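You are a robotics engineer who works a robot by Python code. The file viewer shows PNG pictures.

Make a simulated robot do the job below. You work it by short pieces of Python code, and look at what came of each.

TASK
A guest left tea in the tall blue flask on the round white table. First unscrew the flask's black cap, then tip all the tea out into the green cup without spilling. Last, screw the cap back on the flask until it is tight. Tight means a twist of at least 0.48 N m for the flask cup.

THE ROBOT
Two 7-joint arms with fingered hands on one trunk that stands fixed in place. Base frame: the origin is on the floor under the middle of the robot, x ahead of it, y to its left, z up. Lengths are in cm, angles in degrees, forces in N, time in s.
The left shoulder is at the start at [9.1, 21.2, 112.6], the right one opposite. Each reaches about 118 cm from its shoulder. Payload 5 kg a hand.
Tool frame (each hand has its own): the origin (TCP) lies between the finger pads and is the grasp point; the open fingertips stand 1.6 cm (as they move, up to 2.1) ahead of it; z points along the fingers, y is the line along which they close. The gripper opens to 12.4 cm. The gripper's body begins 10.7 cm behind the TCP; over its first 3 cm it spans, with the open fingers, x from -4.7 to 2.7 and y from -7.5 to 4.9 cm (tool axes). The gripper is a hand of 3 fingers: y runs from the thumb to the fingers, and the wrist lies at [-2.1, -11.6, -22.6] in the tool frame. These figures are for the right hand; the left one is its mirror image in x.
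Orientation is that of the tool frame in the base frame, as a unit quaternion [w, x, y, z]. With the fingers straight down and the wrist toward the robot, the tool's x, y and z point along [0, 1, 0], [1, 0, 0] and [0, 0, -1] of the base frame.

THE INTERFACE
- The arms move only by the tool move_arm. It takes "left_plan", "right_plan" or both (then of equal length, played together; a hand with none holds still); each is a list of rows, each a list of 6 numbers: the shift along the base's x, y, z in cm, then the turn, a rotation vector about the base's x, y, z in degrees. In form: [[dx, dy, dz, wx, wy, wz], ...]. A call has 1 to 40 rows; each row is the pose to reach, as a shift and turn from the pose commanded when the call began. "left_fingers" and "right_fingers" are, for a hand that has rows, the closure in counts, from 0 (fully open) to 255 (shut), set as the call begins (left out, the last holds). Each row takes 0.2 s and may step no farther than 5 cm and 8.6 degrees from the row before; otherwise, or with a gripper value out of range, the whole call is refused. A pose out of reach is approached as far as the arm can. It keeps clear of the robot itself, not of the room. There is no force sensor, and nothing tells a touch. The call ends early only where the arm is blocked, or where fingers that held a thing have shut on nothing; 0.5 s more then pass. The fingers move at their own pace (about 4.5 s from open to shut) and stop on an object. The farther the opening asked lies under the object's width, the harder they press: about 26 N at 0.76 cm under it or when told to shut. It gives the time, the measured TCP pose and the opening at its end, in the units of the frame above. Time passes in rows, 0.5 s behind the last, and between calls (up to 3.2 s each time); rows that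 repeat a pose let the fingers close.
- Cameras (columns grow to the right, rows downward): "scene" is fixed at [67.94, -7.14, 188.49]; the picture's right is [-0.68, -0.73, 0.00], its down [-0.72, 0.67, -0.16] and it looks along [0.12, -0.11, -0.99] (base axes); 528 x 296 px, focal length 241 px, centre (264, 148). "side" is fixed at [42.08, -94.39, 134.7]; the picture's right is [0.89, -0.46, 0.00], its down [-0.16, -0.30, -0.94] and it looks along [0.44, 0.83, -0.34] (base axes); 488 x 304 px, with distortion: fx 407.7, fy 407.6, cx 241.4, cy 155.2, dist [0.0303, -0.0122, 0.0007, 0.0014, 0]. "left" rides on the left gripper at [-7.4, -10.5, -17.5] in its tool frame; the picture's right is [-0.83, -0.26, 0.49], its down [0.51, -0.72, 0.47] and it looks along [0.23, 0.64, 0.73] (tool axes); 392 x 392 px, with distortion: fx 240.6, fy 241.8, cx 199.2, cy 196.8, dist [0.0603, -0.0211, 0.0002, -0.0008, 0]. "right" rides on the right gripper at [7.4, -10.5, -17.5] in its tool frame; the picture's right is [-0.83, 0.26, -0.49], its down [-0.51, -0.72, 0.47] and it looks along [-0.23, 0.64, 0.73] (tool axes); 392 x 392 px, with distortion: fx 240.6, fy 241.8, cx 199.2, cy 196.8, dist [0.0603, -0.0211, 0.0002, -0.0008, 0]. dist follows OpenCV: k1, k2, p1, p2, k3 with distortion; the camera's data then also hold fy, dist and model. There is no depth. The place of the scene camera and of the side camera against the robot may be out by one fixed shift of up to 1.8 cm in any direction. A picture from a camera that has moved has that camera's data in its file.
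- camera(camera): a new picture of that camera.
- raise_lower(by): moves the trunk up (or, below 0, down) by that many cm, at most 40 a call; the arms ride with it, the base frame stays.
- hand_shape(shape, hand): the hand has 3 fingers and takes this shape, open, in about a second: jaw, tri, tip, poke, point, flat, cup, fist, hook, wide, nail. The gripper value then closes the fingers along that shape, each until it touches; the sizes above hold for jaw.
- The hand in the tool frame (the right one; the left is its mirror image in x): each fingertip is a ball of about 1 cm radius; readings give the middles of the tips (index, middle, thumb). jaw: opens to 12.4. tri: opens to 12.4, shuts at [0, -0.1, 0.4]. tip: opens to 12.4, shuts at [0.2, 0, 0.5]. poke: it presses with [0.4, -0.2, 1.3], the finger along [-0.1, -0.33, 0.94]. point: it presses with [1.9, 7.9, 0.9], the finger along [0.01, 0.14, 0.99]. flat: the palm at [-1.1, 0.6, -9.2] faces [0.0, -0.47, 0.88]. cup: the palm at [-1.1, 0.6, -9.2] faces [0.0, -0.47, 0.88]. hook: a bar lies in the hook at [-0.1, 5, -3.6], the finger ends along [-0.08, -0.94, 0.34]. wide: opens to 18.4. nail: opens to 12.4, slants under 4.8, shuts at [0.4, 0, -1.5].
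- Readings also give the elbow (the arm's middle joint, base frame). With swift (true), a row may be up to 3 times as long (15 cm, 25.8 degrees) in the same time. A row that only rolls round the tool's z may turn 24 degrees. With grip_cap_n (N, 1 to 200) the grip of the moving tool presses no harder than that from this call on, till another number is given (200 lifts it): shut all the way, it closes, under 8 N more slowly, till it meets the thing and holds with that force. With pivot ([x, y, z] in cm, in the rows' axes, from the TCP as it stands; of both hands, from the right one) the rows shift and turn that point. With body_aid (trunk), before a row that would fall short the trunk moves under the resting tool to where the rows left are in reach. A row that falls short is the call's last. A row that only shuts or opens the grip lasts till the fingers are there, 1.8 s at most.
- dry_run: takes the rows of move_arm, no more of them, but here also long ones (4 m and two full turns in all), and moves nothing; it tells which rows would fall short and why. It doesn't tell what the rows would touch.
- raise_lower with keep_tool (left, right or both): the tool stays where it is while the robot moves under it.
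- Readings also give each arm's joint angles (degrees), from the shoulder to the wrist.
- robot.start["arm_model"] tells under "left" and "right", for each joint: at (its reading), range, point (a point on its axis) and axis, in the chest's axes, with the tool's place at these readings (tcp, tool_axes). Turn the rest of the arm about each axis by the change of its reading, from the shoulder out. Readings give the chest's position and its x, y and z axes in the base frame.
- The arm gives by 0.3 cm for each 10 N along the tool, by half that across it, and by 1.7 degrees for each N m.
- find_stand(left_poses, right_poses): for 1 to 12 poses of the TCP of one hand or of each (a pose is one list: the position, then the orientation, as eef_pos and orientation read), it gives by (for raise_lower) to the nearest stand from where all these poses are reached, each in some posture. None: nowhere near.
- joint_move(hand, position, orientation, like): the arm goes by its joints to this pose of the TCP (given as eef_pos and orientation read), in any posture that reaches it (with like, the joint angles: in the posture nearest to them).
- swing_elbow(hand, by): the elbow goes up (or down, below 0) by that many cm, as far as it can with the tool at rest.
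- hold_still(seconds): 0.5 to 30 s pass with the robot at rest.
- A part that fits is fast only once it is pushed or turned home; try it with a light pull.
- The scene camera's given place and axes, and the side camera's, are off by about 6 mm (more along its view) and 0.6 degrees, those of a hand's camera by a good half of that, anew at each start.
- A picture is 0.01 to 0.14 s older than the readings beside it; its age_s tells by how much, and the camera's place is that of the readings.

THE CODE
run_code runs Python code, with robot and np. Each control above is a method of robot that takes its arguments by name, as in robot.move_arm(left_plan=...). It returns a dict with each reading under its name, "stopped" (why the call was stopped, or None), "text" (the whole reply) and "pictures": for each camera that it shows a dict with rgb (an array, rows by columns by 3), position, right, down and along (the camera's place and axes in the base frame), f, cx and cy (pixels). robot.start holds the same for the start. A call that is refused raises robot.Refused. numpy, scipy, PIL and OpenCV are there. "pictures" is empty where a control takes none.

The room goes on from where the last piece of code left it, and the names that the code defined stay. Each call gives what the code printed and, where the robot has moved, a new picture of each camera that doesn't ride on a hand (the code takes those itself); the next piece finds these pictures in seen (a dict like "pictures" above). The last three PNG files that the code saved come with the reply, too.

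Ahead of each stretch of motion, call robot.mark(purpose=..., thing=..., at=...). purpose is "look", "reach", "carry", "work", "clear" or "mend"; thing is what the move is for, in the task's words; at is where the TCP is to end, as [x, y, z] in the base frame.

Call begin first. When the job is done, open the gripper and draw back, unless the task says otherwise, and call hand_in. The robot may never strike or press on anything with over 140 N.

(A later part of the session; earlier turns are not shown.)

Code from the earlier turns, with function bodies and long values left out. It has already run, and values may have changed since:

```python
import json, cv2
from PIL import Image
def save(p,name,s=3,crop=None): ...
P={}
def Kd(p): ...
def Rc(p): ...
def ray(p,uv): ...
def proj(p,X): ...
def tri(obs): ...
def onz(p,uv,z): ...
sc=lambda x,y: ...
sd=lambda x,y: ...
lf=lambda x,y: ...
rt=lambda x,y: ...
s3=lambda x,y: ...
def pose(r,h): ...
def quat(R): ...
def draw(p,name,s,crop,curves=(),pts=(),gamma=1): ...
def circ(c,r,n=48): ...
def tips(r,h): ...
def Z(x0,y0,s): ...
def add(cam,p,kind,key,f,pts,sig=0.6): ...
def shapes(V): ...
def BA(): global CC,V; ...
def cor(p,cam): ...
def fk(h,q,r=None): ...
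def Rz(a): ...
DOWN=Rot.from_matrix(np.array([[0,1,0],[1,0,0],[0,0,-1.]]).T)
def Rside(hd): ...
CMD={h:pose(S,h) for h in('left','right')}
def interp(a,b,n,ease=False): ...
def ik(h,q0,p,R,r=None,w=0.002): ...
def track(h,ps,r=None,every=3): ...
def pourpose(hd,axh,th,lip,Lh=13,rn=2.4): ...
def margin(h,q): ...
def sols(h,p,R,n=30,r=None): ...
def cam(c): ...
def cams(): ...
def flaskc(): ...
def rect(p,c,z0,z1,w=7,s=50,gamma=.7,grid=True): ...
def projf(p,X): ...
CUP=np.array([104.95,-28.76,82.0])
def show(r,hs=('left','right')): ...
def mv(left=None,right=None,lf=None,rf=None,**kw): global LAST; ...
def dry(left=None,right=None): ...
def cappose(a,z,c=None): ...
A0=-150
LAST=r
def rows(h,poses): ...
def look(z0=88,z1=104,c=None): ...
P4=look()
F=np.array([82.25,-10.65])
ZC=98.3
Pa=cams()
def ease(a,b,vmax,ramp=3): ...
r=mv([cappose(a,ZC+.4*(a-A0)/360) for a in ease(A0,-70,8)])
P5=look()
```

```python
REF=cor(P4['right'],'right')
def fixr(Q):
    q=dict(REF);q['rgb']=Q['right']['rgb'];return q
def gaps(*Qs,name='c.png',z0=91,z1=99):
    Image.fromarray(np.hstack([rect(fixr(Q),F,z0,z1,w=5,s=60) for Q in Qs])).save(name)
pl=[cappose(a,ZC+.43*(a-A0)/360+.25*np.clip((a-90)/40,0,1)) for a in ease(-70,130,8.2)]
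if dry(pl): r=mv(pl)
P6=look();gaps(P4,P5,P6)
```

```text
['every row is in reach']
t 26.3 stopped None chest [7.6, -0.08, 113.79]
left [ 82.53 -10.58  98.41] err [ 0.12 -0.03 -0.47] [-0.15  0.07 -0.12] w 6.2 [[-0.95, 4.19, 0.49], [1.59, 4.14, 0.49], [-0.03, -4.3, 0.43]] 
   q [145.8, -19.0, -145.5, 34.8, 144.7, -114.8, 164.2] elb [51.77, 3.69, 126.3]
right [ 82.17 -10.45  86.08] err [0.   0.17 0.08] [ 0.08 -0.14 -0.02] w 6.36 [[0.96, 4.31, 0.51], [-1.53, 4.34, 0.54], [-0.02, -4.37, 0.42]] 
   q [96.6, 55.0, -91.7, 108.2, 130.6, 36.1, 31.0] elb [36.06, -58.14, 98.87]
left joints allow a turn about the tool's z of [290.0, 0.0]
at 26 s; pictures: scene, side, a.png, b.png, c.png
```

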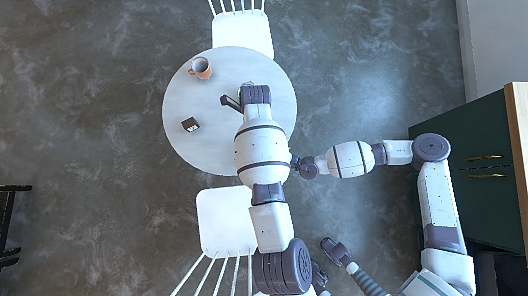

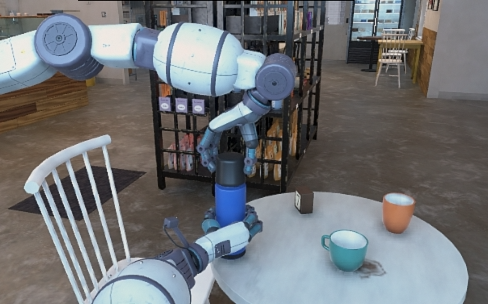

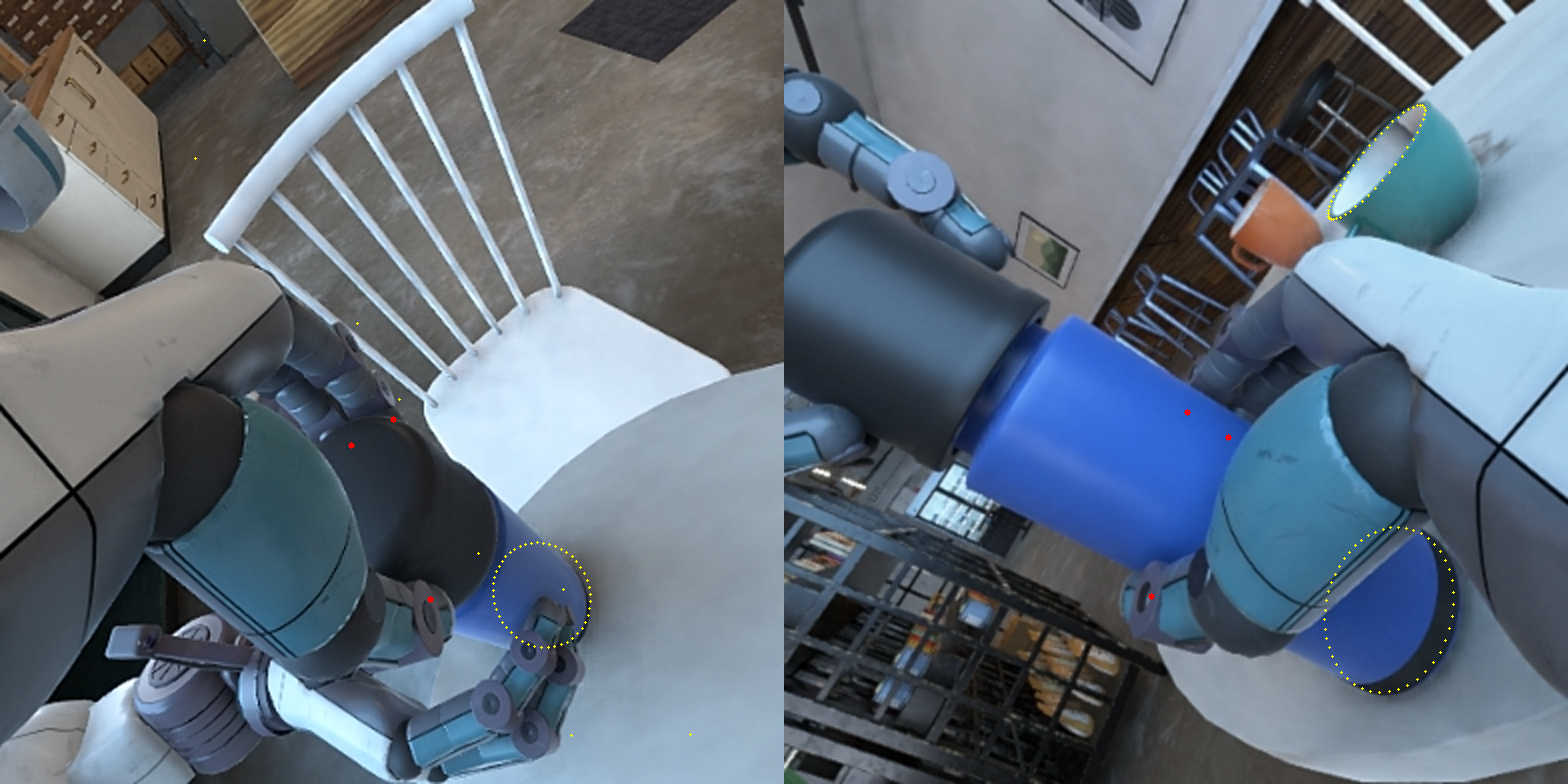

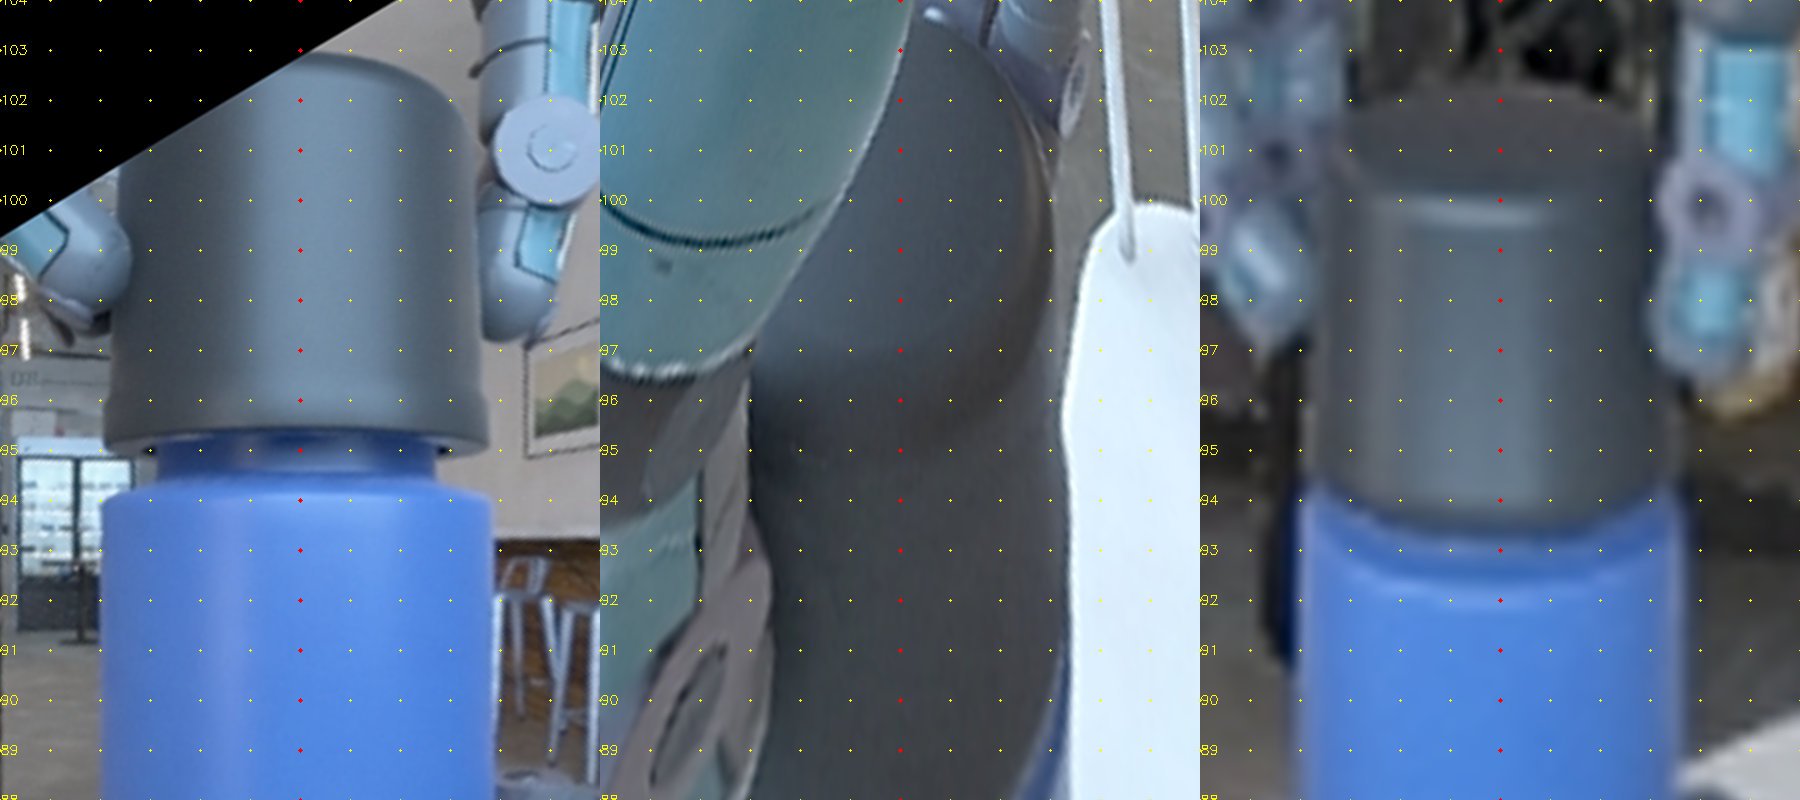

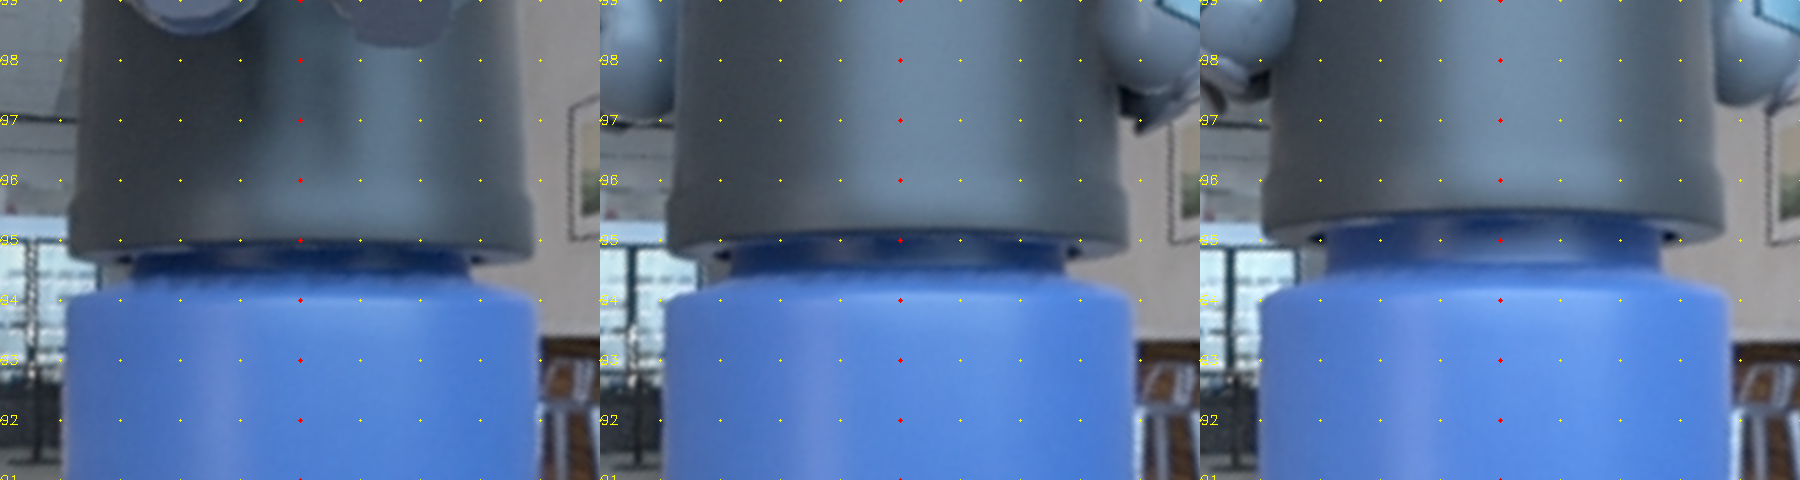

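```python
from scipy.ndimage import gaussian_filter1d as gf
def edges(Q,za=94.85,zb=97):
    s=100;z1=99;o=rect(fixr(Q),F,92,z1,w=5,s=s,gamma=1,grid=False).astype(float)
    zs=z1-np.arange(o.shape[0])/s;us=np.arange(o.shape[1])/s-5
    B=o[...,2]-o[...,0]
    def ez(u0,u1,a,b,img,sg):
        pr=gf(img[:,(us>u0)&(us<u1)].mean(1),4,order=1)*sg;m=(zs>a)&(zs<b);return round(float(zs[m][pr[m].argmax()]),2)
    def eu(a,b,u0,u1,img,sg):
        pr=gf(img[(zs>a)&(zs<b)].mean(0),4,order=1)*sg;m=(us>u0)&(us<u1);return round(float(us[m][pr[m].argmax()]),2)
    return dict(shL=ez(-3.5,-3.1,93.6,94.8,B,1),shR=ez(3.1,3.5,93.6,94.8,B,1),capfront=ez(-.2,1.5,za,zb,o[...,0],-1),capR=ez(3.3,3.7,za-.35,zb,o[...,0],1),bl=eu(92.5,93.6,-4.5,-3,B,1),br=eu(92.5,93.6,3,4.5,B,-1))
def shift(Qa,Qb,c,box):
    f=lambda Q:cv2.cvtColor(np.ascontiguousarray(Q[c]['rgb'][box[1]:box[3],box[0]:box[2]]).astype(np.uint8),cv2.COLOR_RGB2GRAY).astype(np.float32)
    W=np.eye(2,3,dtype=np.float32)
    try: return cv2.findTransformECC(f(Qa),f(Qb),W,cv2.MOTION_TRANSLATION,(3,100,1e-6),None,3)[1][:,2].round(2)
    except Exception as e: return None
for Q in(P4,Pa,P5,P6): print(edges(Q),'cup',shift(P4,Q,'right',(270,45,360,120)),'far',shift(P4,Q,'right',(130,0,215,50)),'side hand',shift(P4,Q,'side',(205,225,250,255)))
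```

```text
{'shL': 94.19, 'shR': 94.2, 'capfront': 95.03, 'capR': 94.61, 'bl': -3.9, 'br': 3.97} cup [ 0. -0.] far [-0. -0.] side hand [-0.  0.]
{'shL': 94.2, 'shR': 94.21, 'capfront': 95.04, 'capR': 94.6, 'bl': -3.88, 'br': 3.97} cup [ 0.08 -0.19] far [ 0.03 -0.29] side hand [ 0.05 -0.  ]
{'shL': 94.19, 'shR': 94.25, 'capfront': 95.22, 'capR': 94.73, 'bl': -3.91, 'br': 3.91} cup [ 0.28 -0.5 ] far [0.09 0.33] side hand [0.06 0.09]
{'shL': 94.28, 'shR': 94.27, 'capfront': 95.55, 'capR': 94.99, 'bl': -4.0, 'br': 3.84} cup [-0.12  0.08] far [0.   1.07] side hand [0.14 0.38]
at 26 s; pictures: none, as the robot has not moved
```

```python
robot.mark(purpose='work',thing="flask's black cap",at=[82.2,-10.6,99.2])
def rewind(a_from,a_to,z):
    p=CMD['left'][0].copy();A=ease(a_from,a_to,18,4);end=cappose(a_to,z)[0]
    pl=[CMD['left']]*2+[(p,Rz(a)*DOWN) for a in A[:-2]]+[((p+end)/2,Rz(A[-2])*DOWN),(end,Rz(A[-1])*DOWN)]
    return pl
r=mv([CMD['left']],lf=55)
ZC2=98.6;A1=-138
pl=rewind(130,A1,ZC2)[2:]
if r['left_width']>8.8 and dry(pl):
    r=mv(pl)
    P7=cams();print(edges(P7))
    r=mv([CMD['left']],lf=255)
    gaps(P4,P6,P7)
```

```text
t 27.9 stopped None chest [7.54, -0.07, 113.8]
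left [ 82.41 -10.41  98.77] err [-0.    0.14 -0.11] [ 0.    0.   -0.12] w 9.85 [[-0.91, 5.92, 0.47], [1.68, 5.86, 0.52], [-0.01, -6.02, 0.42]] 
   q [145.9, -19.0, -145.4, 34.7, 144.6, -115.0, 164.2] elb [51.77, 3.69, 126.3]
right [ 82.13 -10.67  85.91] err [-0.04 -0.05 -0.09] [ 0.08 -0.14 -0.02] w 6.36 [[0.81, 4.28, 0.54], [-1.53, 4.34, 0.54], [-0.02, -4.37, 0.42]] 
   q [96.6, 55.0, -91.7, 108.3, 130.7, 36.2, 31.0] elb [36.06, -58.14, 98.87]
left joints allow a turn about the tool's z of [290.0, 0.0]
['every row is in reach']
t 32.5 stopped None chest [7.53, -0.08, 113.84]
left [ 82.12 -10.45  98.54] err [-0.03  0.04 -0.06] [ 0.1  -0.05  0.1 ] w 9.85 [[-0.91, 5.92, 0.47], [1.68, 5.86, 0.52], [-0.01, -6.02, 0.42]] 
   q [126.8, 5.3, -82.1, 46.8, 123.7, -100.1, -90.5] elb [57.07, 21.86, 115.35]
right [ 82.15 -10.66  85.92] err [-0.02 -0.04 -0.08] [0.07 0.04 0.05] w 6.36 [[0.78, 4.41, 0.48], [-1.53, 4.34, 0.54], [-0.02, -4.37, 0.42]] 
   q [96.5, 55.0, -91.7, 108.2, 130.6, 36.2, 31.0] elb [36.06, -58.14, 98.87]
left joints allow a turn about the tool's z of [30.0, -270.0]
{'shL': 94.19, 'shR': 94.2, 'capfront': 95.44, 'capR': 94.93, 'bl': -3.97, 'br': 3.88}
t 35.0 stopped None chest [7.54, -0.07, 113.84]
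left [ 82.29 -10.32  98.51] err [ 0.14  0.17 -0.09] [0.15 0.06 0.1 ] w 6.36 [[-0.9, 4.4, 0.48], [1.64, 4.43, 0.49], [-0.01, -4.03, 0.29]] 
   q [126.8, 5.2, -82.2, 46.7, 123.7, -100.1, -90.5] elb [57.07, 21.86, 115.35]
right [ 82.16 -10.65  85.93] err [-0.01 -0.03 -0.07] [ 0.08 -0.14 -0.02] w 6.4 [[0.78, 4.41, 0.48], [-1.53, 4.34, 0.54], [-0.02, -4.37, 0.42]] 
   q [96.5, 55.0, -91.7, 108.2, 130.7, 36.2, 30.9] elb [36.06, -58.14, 98.87]
left joints allow a turn about the tool's z of [30.0, -270.0]
at 35 s; pictures: scene, side, c.png
```

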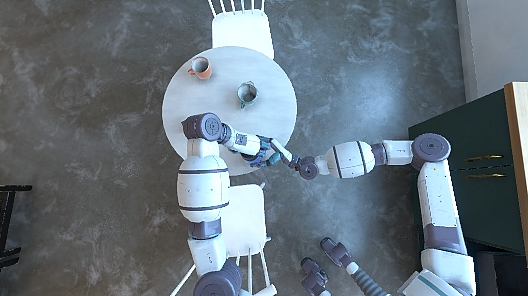

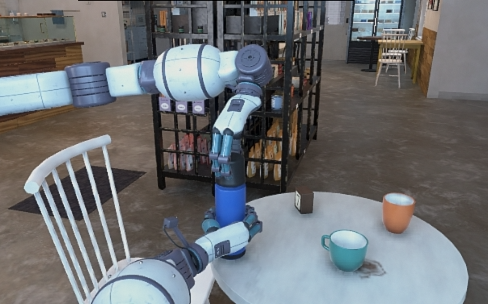

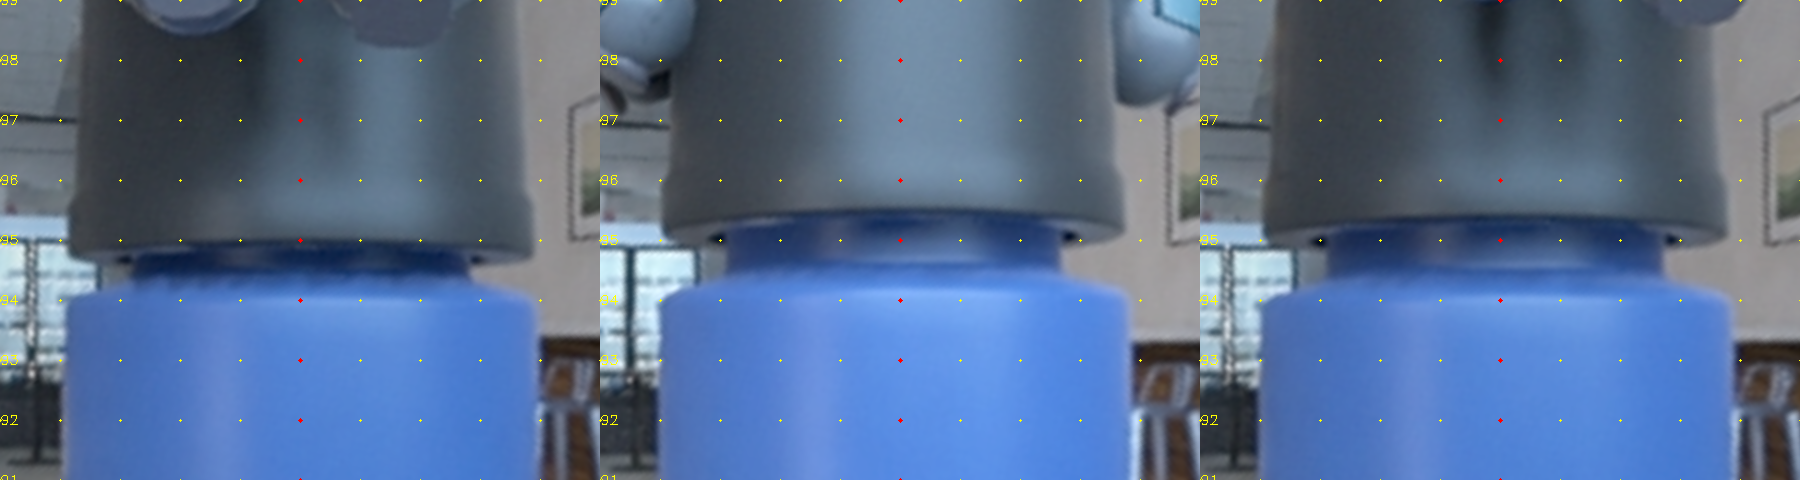

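```python
pl=[cappose(a,ZC2+.41*(a-A1)/360+.3*np.clip((a+50)/40,0,1)) for a in ease(A1,-10,8.2)]
if dry(pl): r=mv(pl)
P8=look();gaps(P4,P7,P8);print(edges(P8))
```

```text
['every row is in reach']
t 39.0 stopped None chest [7.53, -0.07, 113.8]
left [ 82.18 -10.82  99.  ] err [-0.01  0.01 -0.05] [-0.47  0.2   0.02] w 6.26 [[-0.9, 4.32, 0.45], [1.55, 4.44, 0.4], [-0.08, -4.13, 0.4]] 
   q [148.3, 17.6, -111.2, 93.1, 77.0, -60.1, 72.5] elb [52.34, 32.52, 130.7]
right [ 82.2  -10.48  86.04] err [0.03 0.14 0.04] [ 0.    0.   -0.02] w 6.41 [[0.78, 4.41, 0.48], [-1.57, 4.55, 0.58], [0.03, -4.16, 0.4]] 
   q [96.6, 55.0, -91.7, 108.3, 130.9, 36.2, 30.7] elb [36.06, -58.14, 98.87]
left joints allow a turn about the tool's z of [150.0, -140.0]
{'shL': 94.21, 'shR': 94.22, 'capfront': 95.99, 'capR': 95.39, 'bl': -3.9, 'br': 3.89}
at 39 s; pictures: scene, side, a.png, b.png, c.png
```

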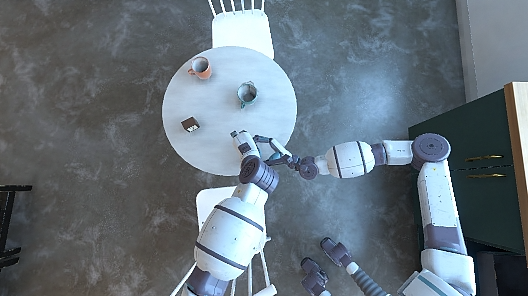

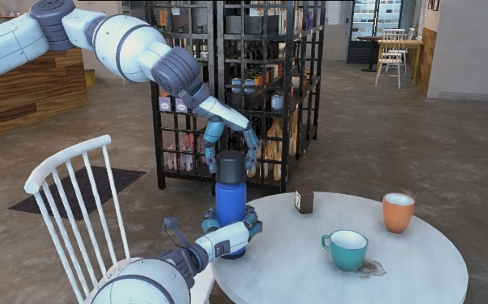

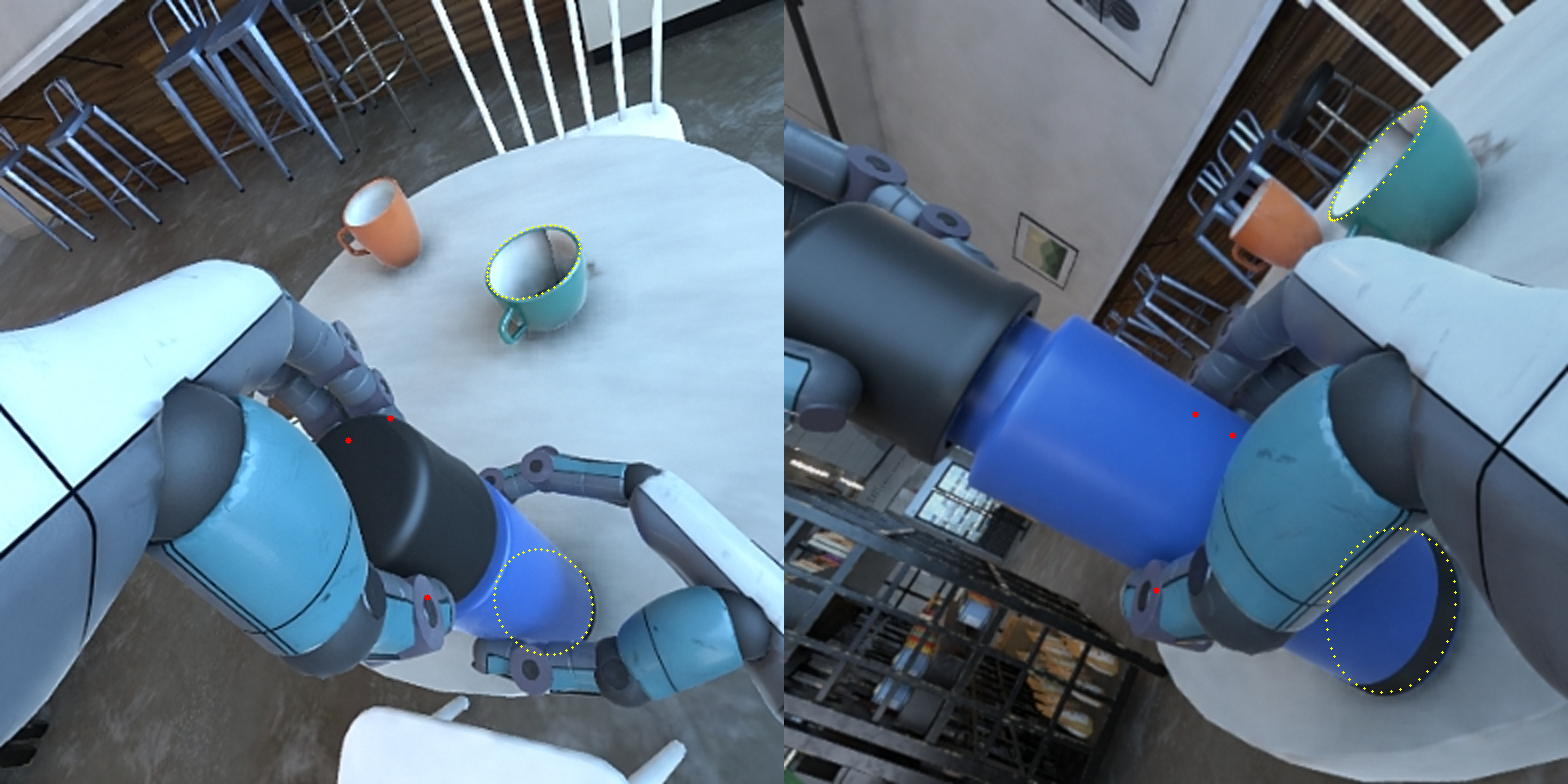

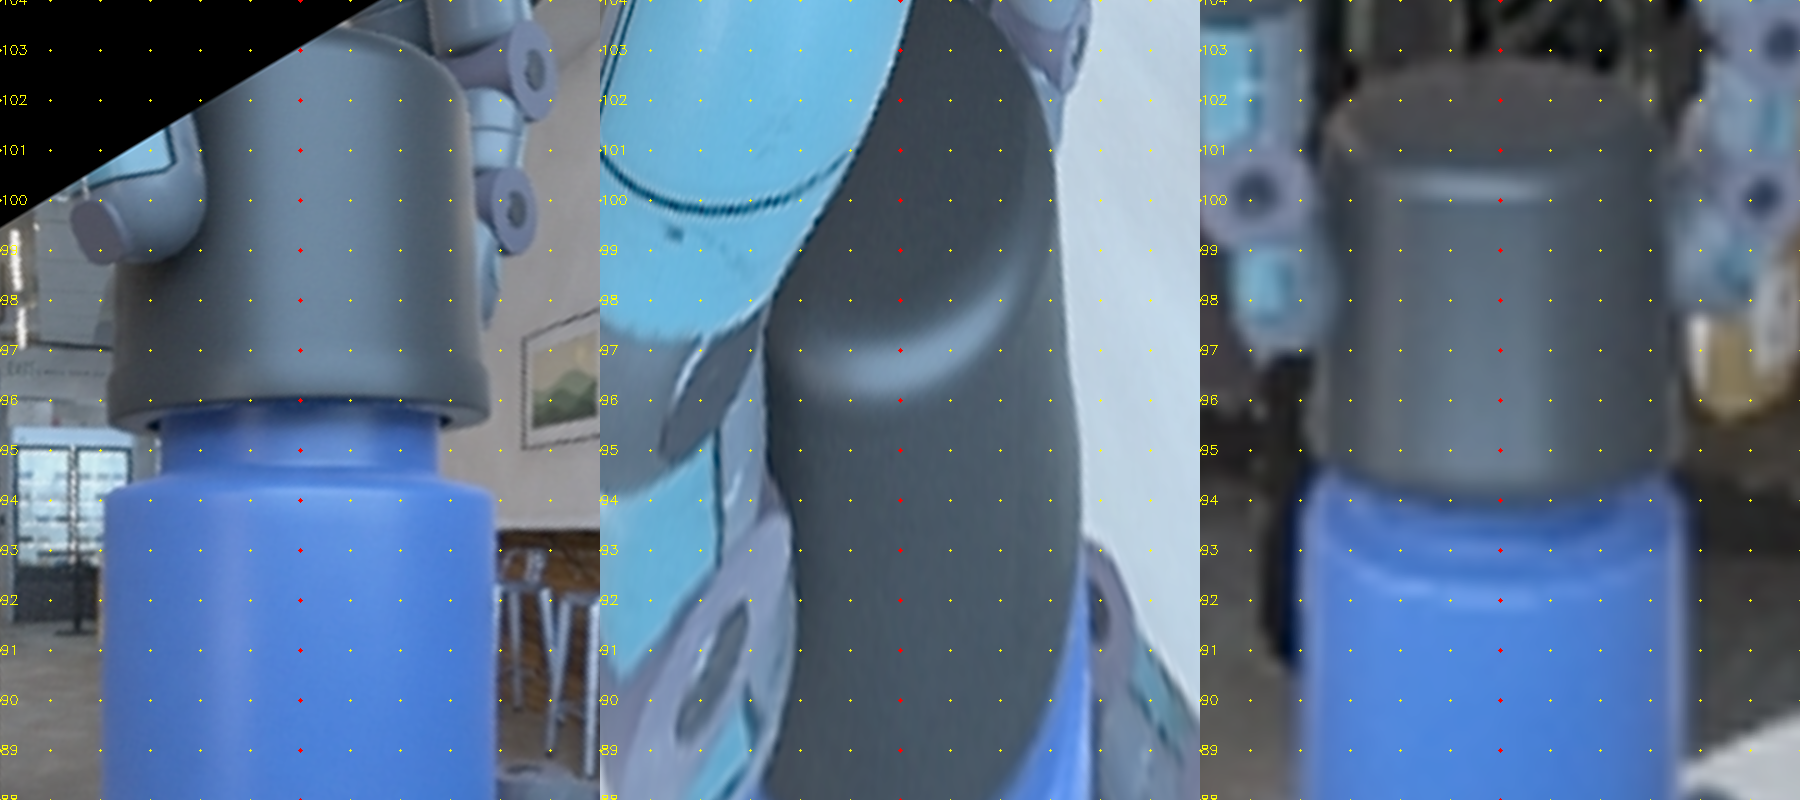

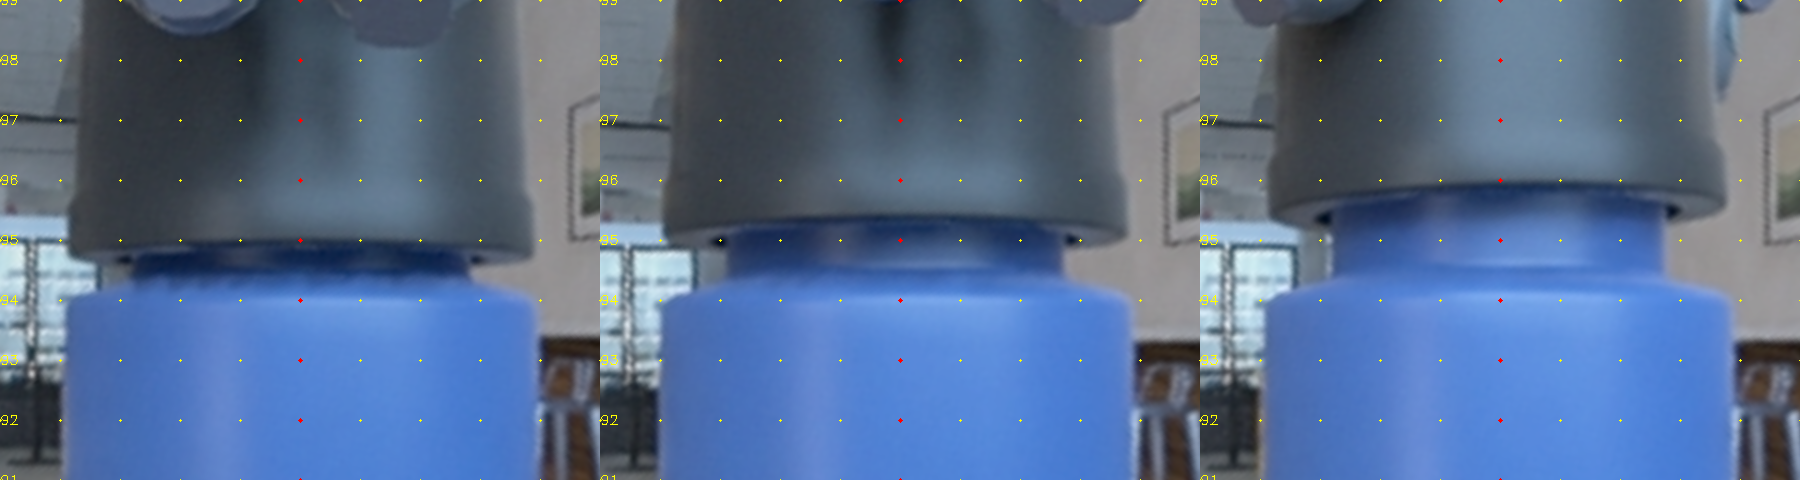

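```python
def crop(Q,c,X,half,size=600,gamma=1):
    p=Q[c];u=proj(cor(p,c),X)[0];s=size/(2*half)
    M=np.array([[s,0,size/2-s*u[0]],[0,s,size/2-s*u[1]]]);im=(255*(p['rgb']/255.)**gamma).astype(np.uint8)
    return cv2.warpAffine(im,M,(size,size),flags=cv2.INTER_LANCZOS4)
X=CUP-[0,0,3]
Image.fromarray(np.vstack([np.hstack([crop(P8,'left',X,40),crop(P8,'right',X,50),crop(P8,'scene',X,22)]),np.hstack([crop(P8,'side',X,45),crop(P,'right',X,35),crop(P,'scene',X,22)])])).save('a.png')
```

```text
at 39 s; pictures: a.png
```

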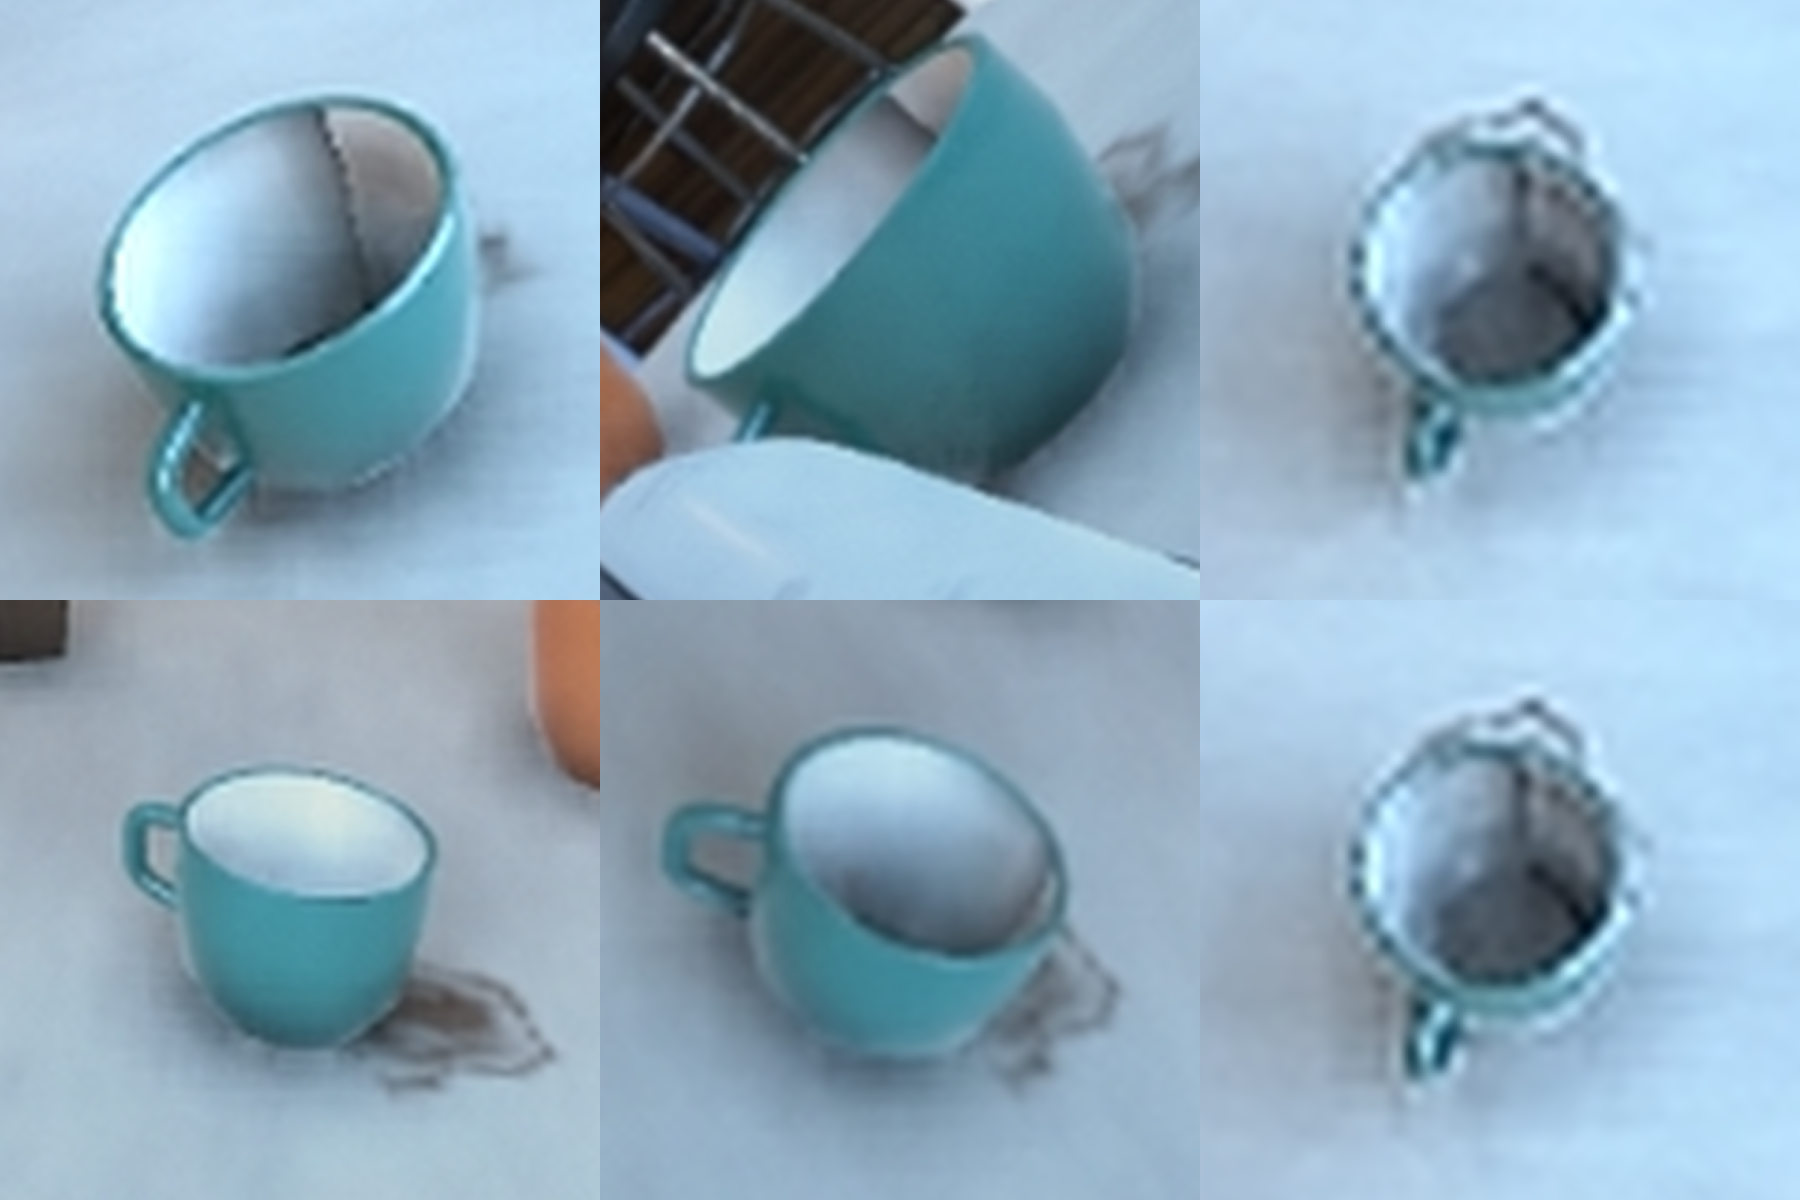

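```python
robot.mark(purpose='carry',thing="flask's black cap",at=[83,-5,108.5])
p0,R0=CMD['left'];CAPFREE=(p0.copy(),R0)
pl=[]
for s in ease(0,1,.085):
    u=np.clip((s-.55)/.45,0,1)
    z=11.5*s-2.0*u*u
    pl.append((p0+[1*u*u,6*u*u,z],R0))
if dry(pl): r=mv(pl)
P9=look(90,108)
Image.fromarray(np.hstack([crop(P9,'left',np.r_[F,97],50,gamma=.7),crop(P9,'side',np.r_[F,99],35),crop(P9,'scene',np.r_[F,97],22)])).save('c.png')
```

```text
['every row is in reach']
t 42.5 stopped None chest [7.51, -0.1, 113.63]
left [ 83.24  -4.89 108.48] err [ 0.05 -0.06 -0.07] [-0.24  0.1   0.02] w 6.26 [[-0.9, 4.32, 0.45], [1.55, 4.44, 0.4], [0.05, -4.13, 0.38]] 
   q [154.1, 23.3, -108.8, 91.8, 85.0, -63.0, 62.1] elb [49.23, 36.88, 133.77]
right [ 82.15 -10.52  86.03] err [-0.02  0.1   0.03] [ 0.08 -0.14 -0.02] w 6.4 [[0.78, 4.41, 0.48], [-1.54, 4.4, 0.43], [0.03, -4.16, 0.4]] 
   q [96.6, 55.1, -91.6, 108.4, 130.9, 36.2, 30.7] elb [35.94, -58.52, 98.55]
left joints allow a turn about the tool's z of [140.0, -130.0]
at 43 s; pictures: scene, side, a.png, b.png, c.png
```

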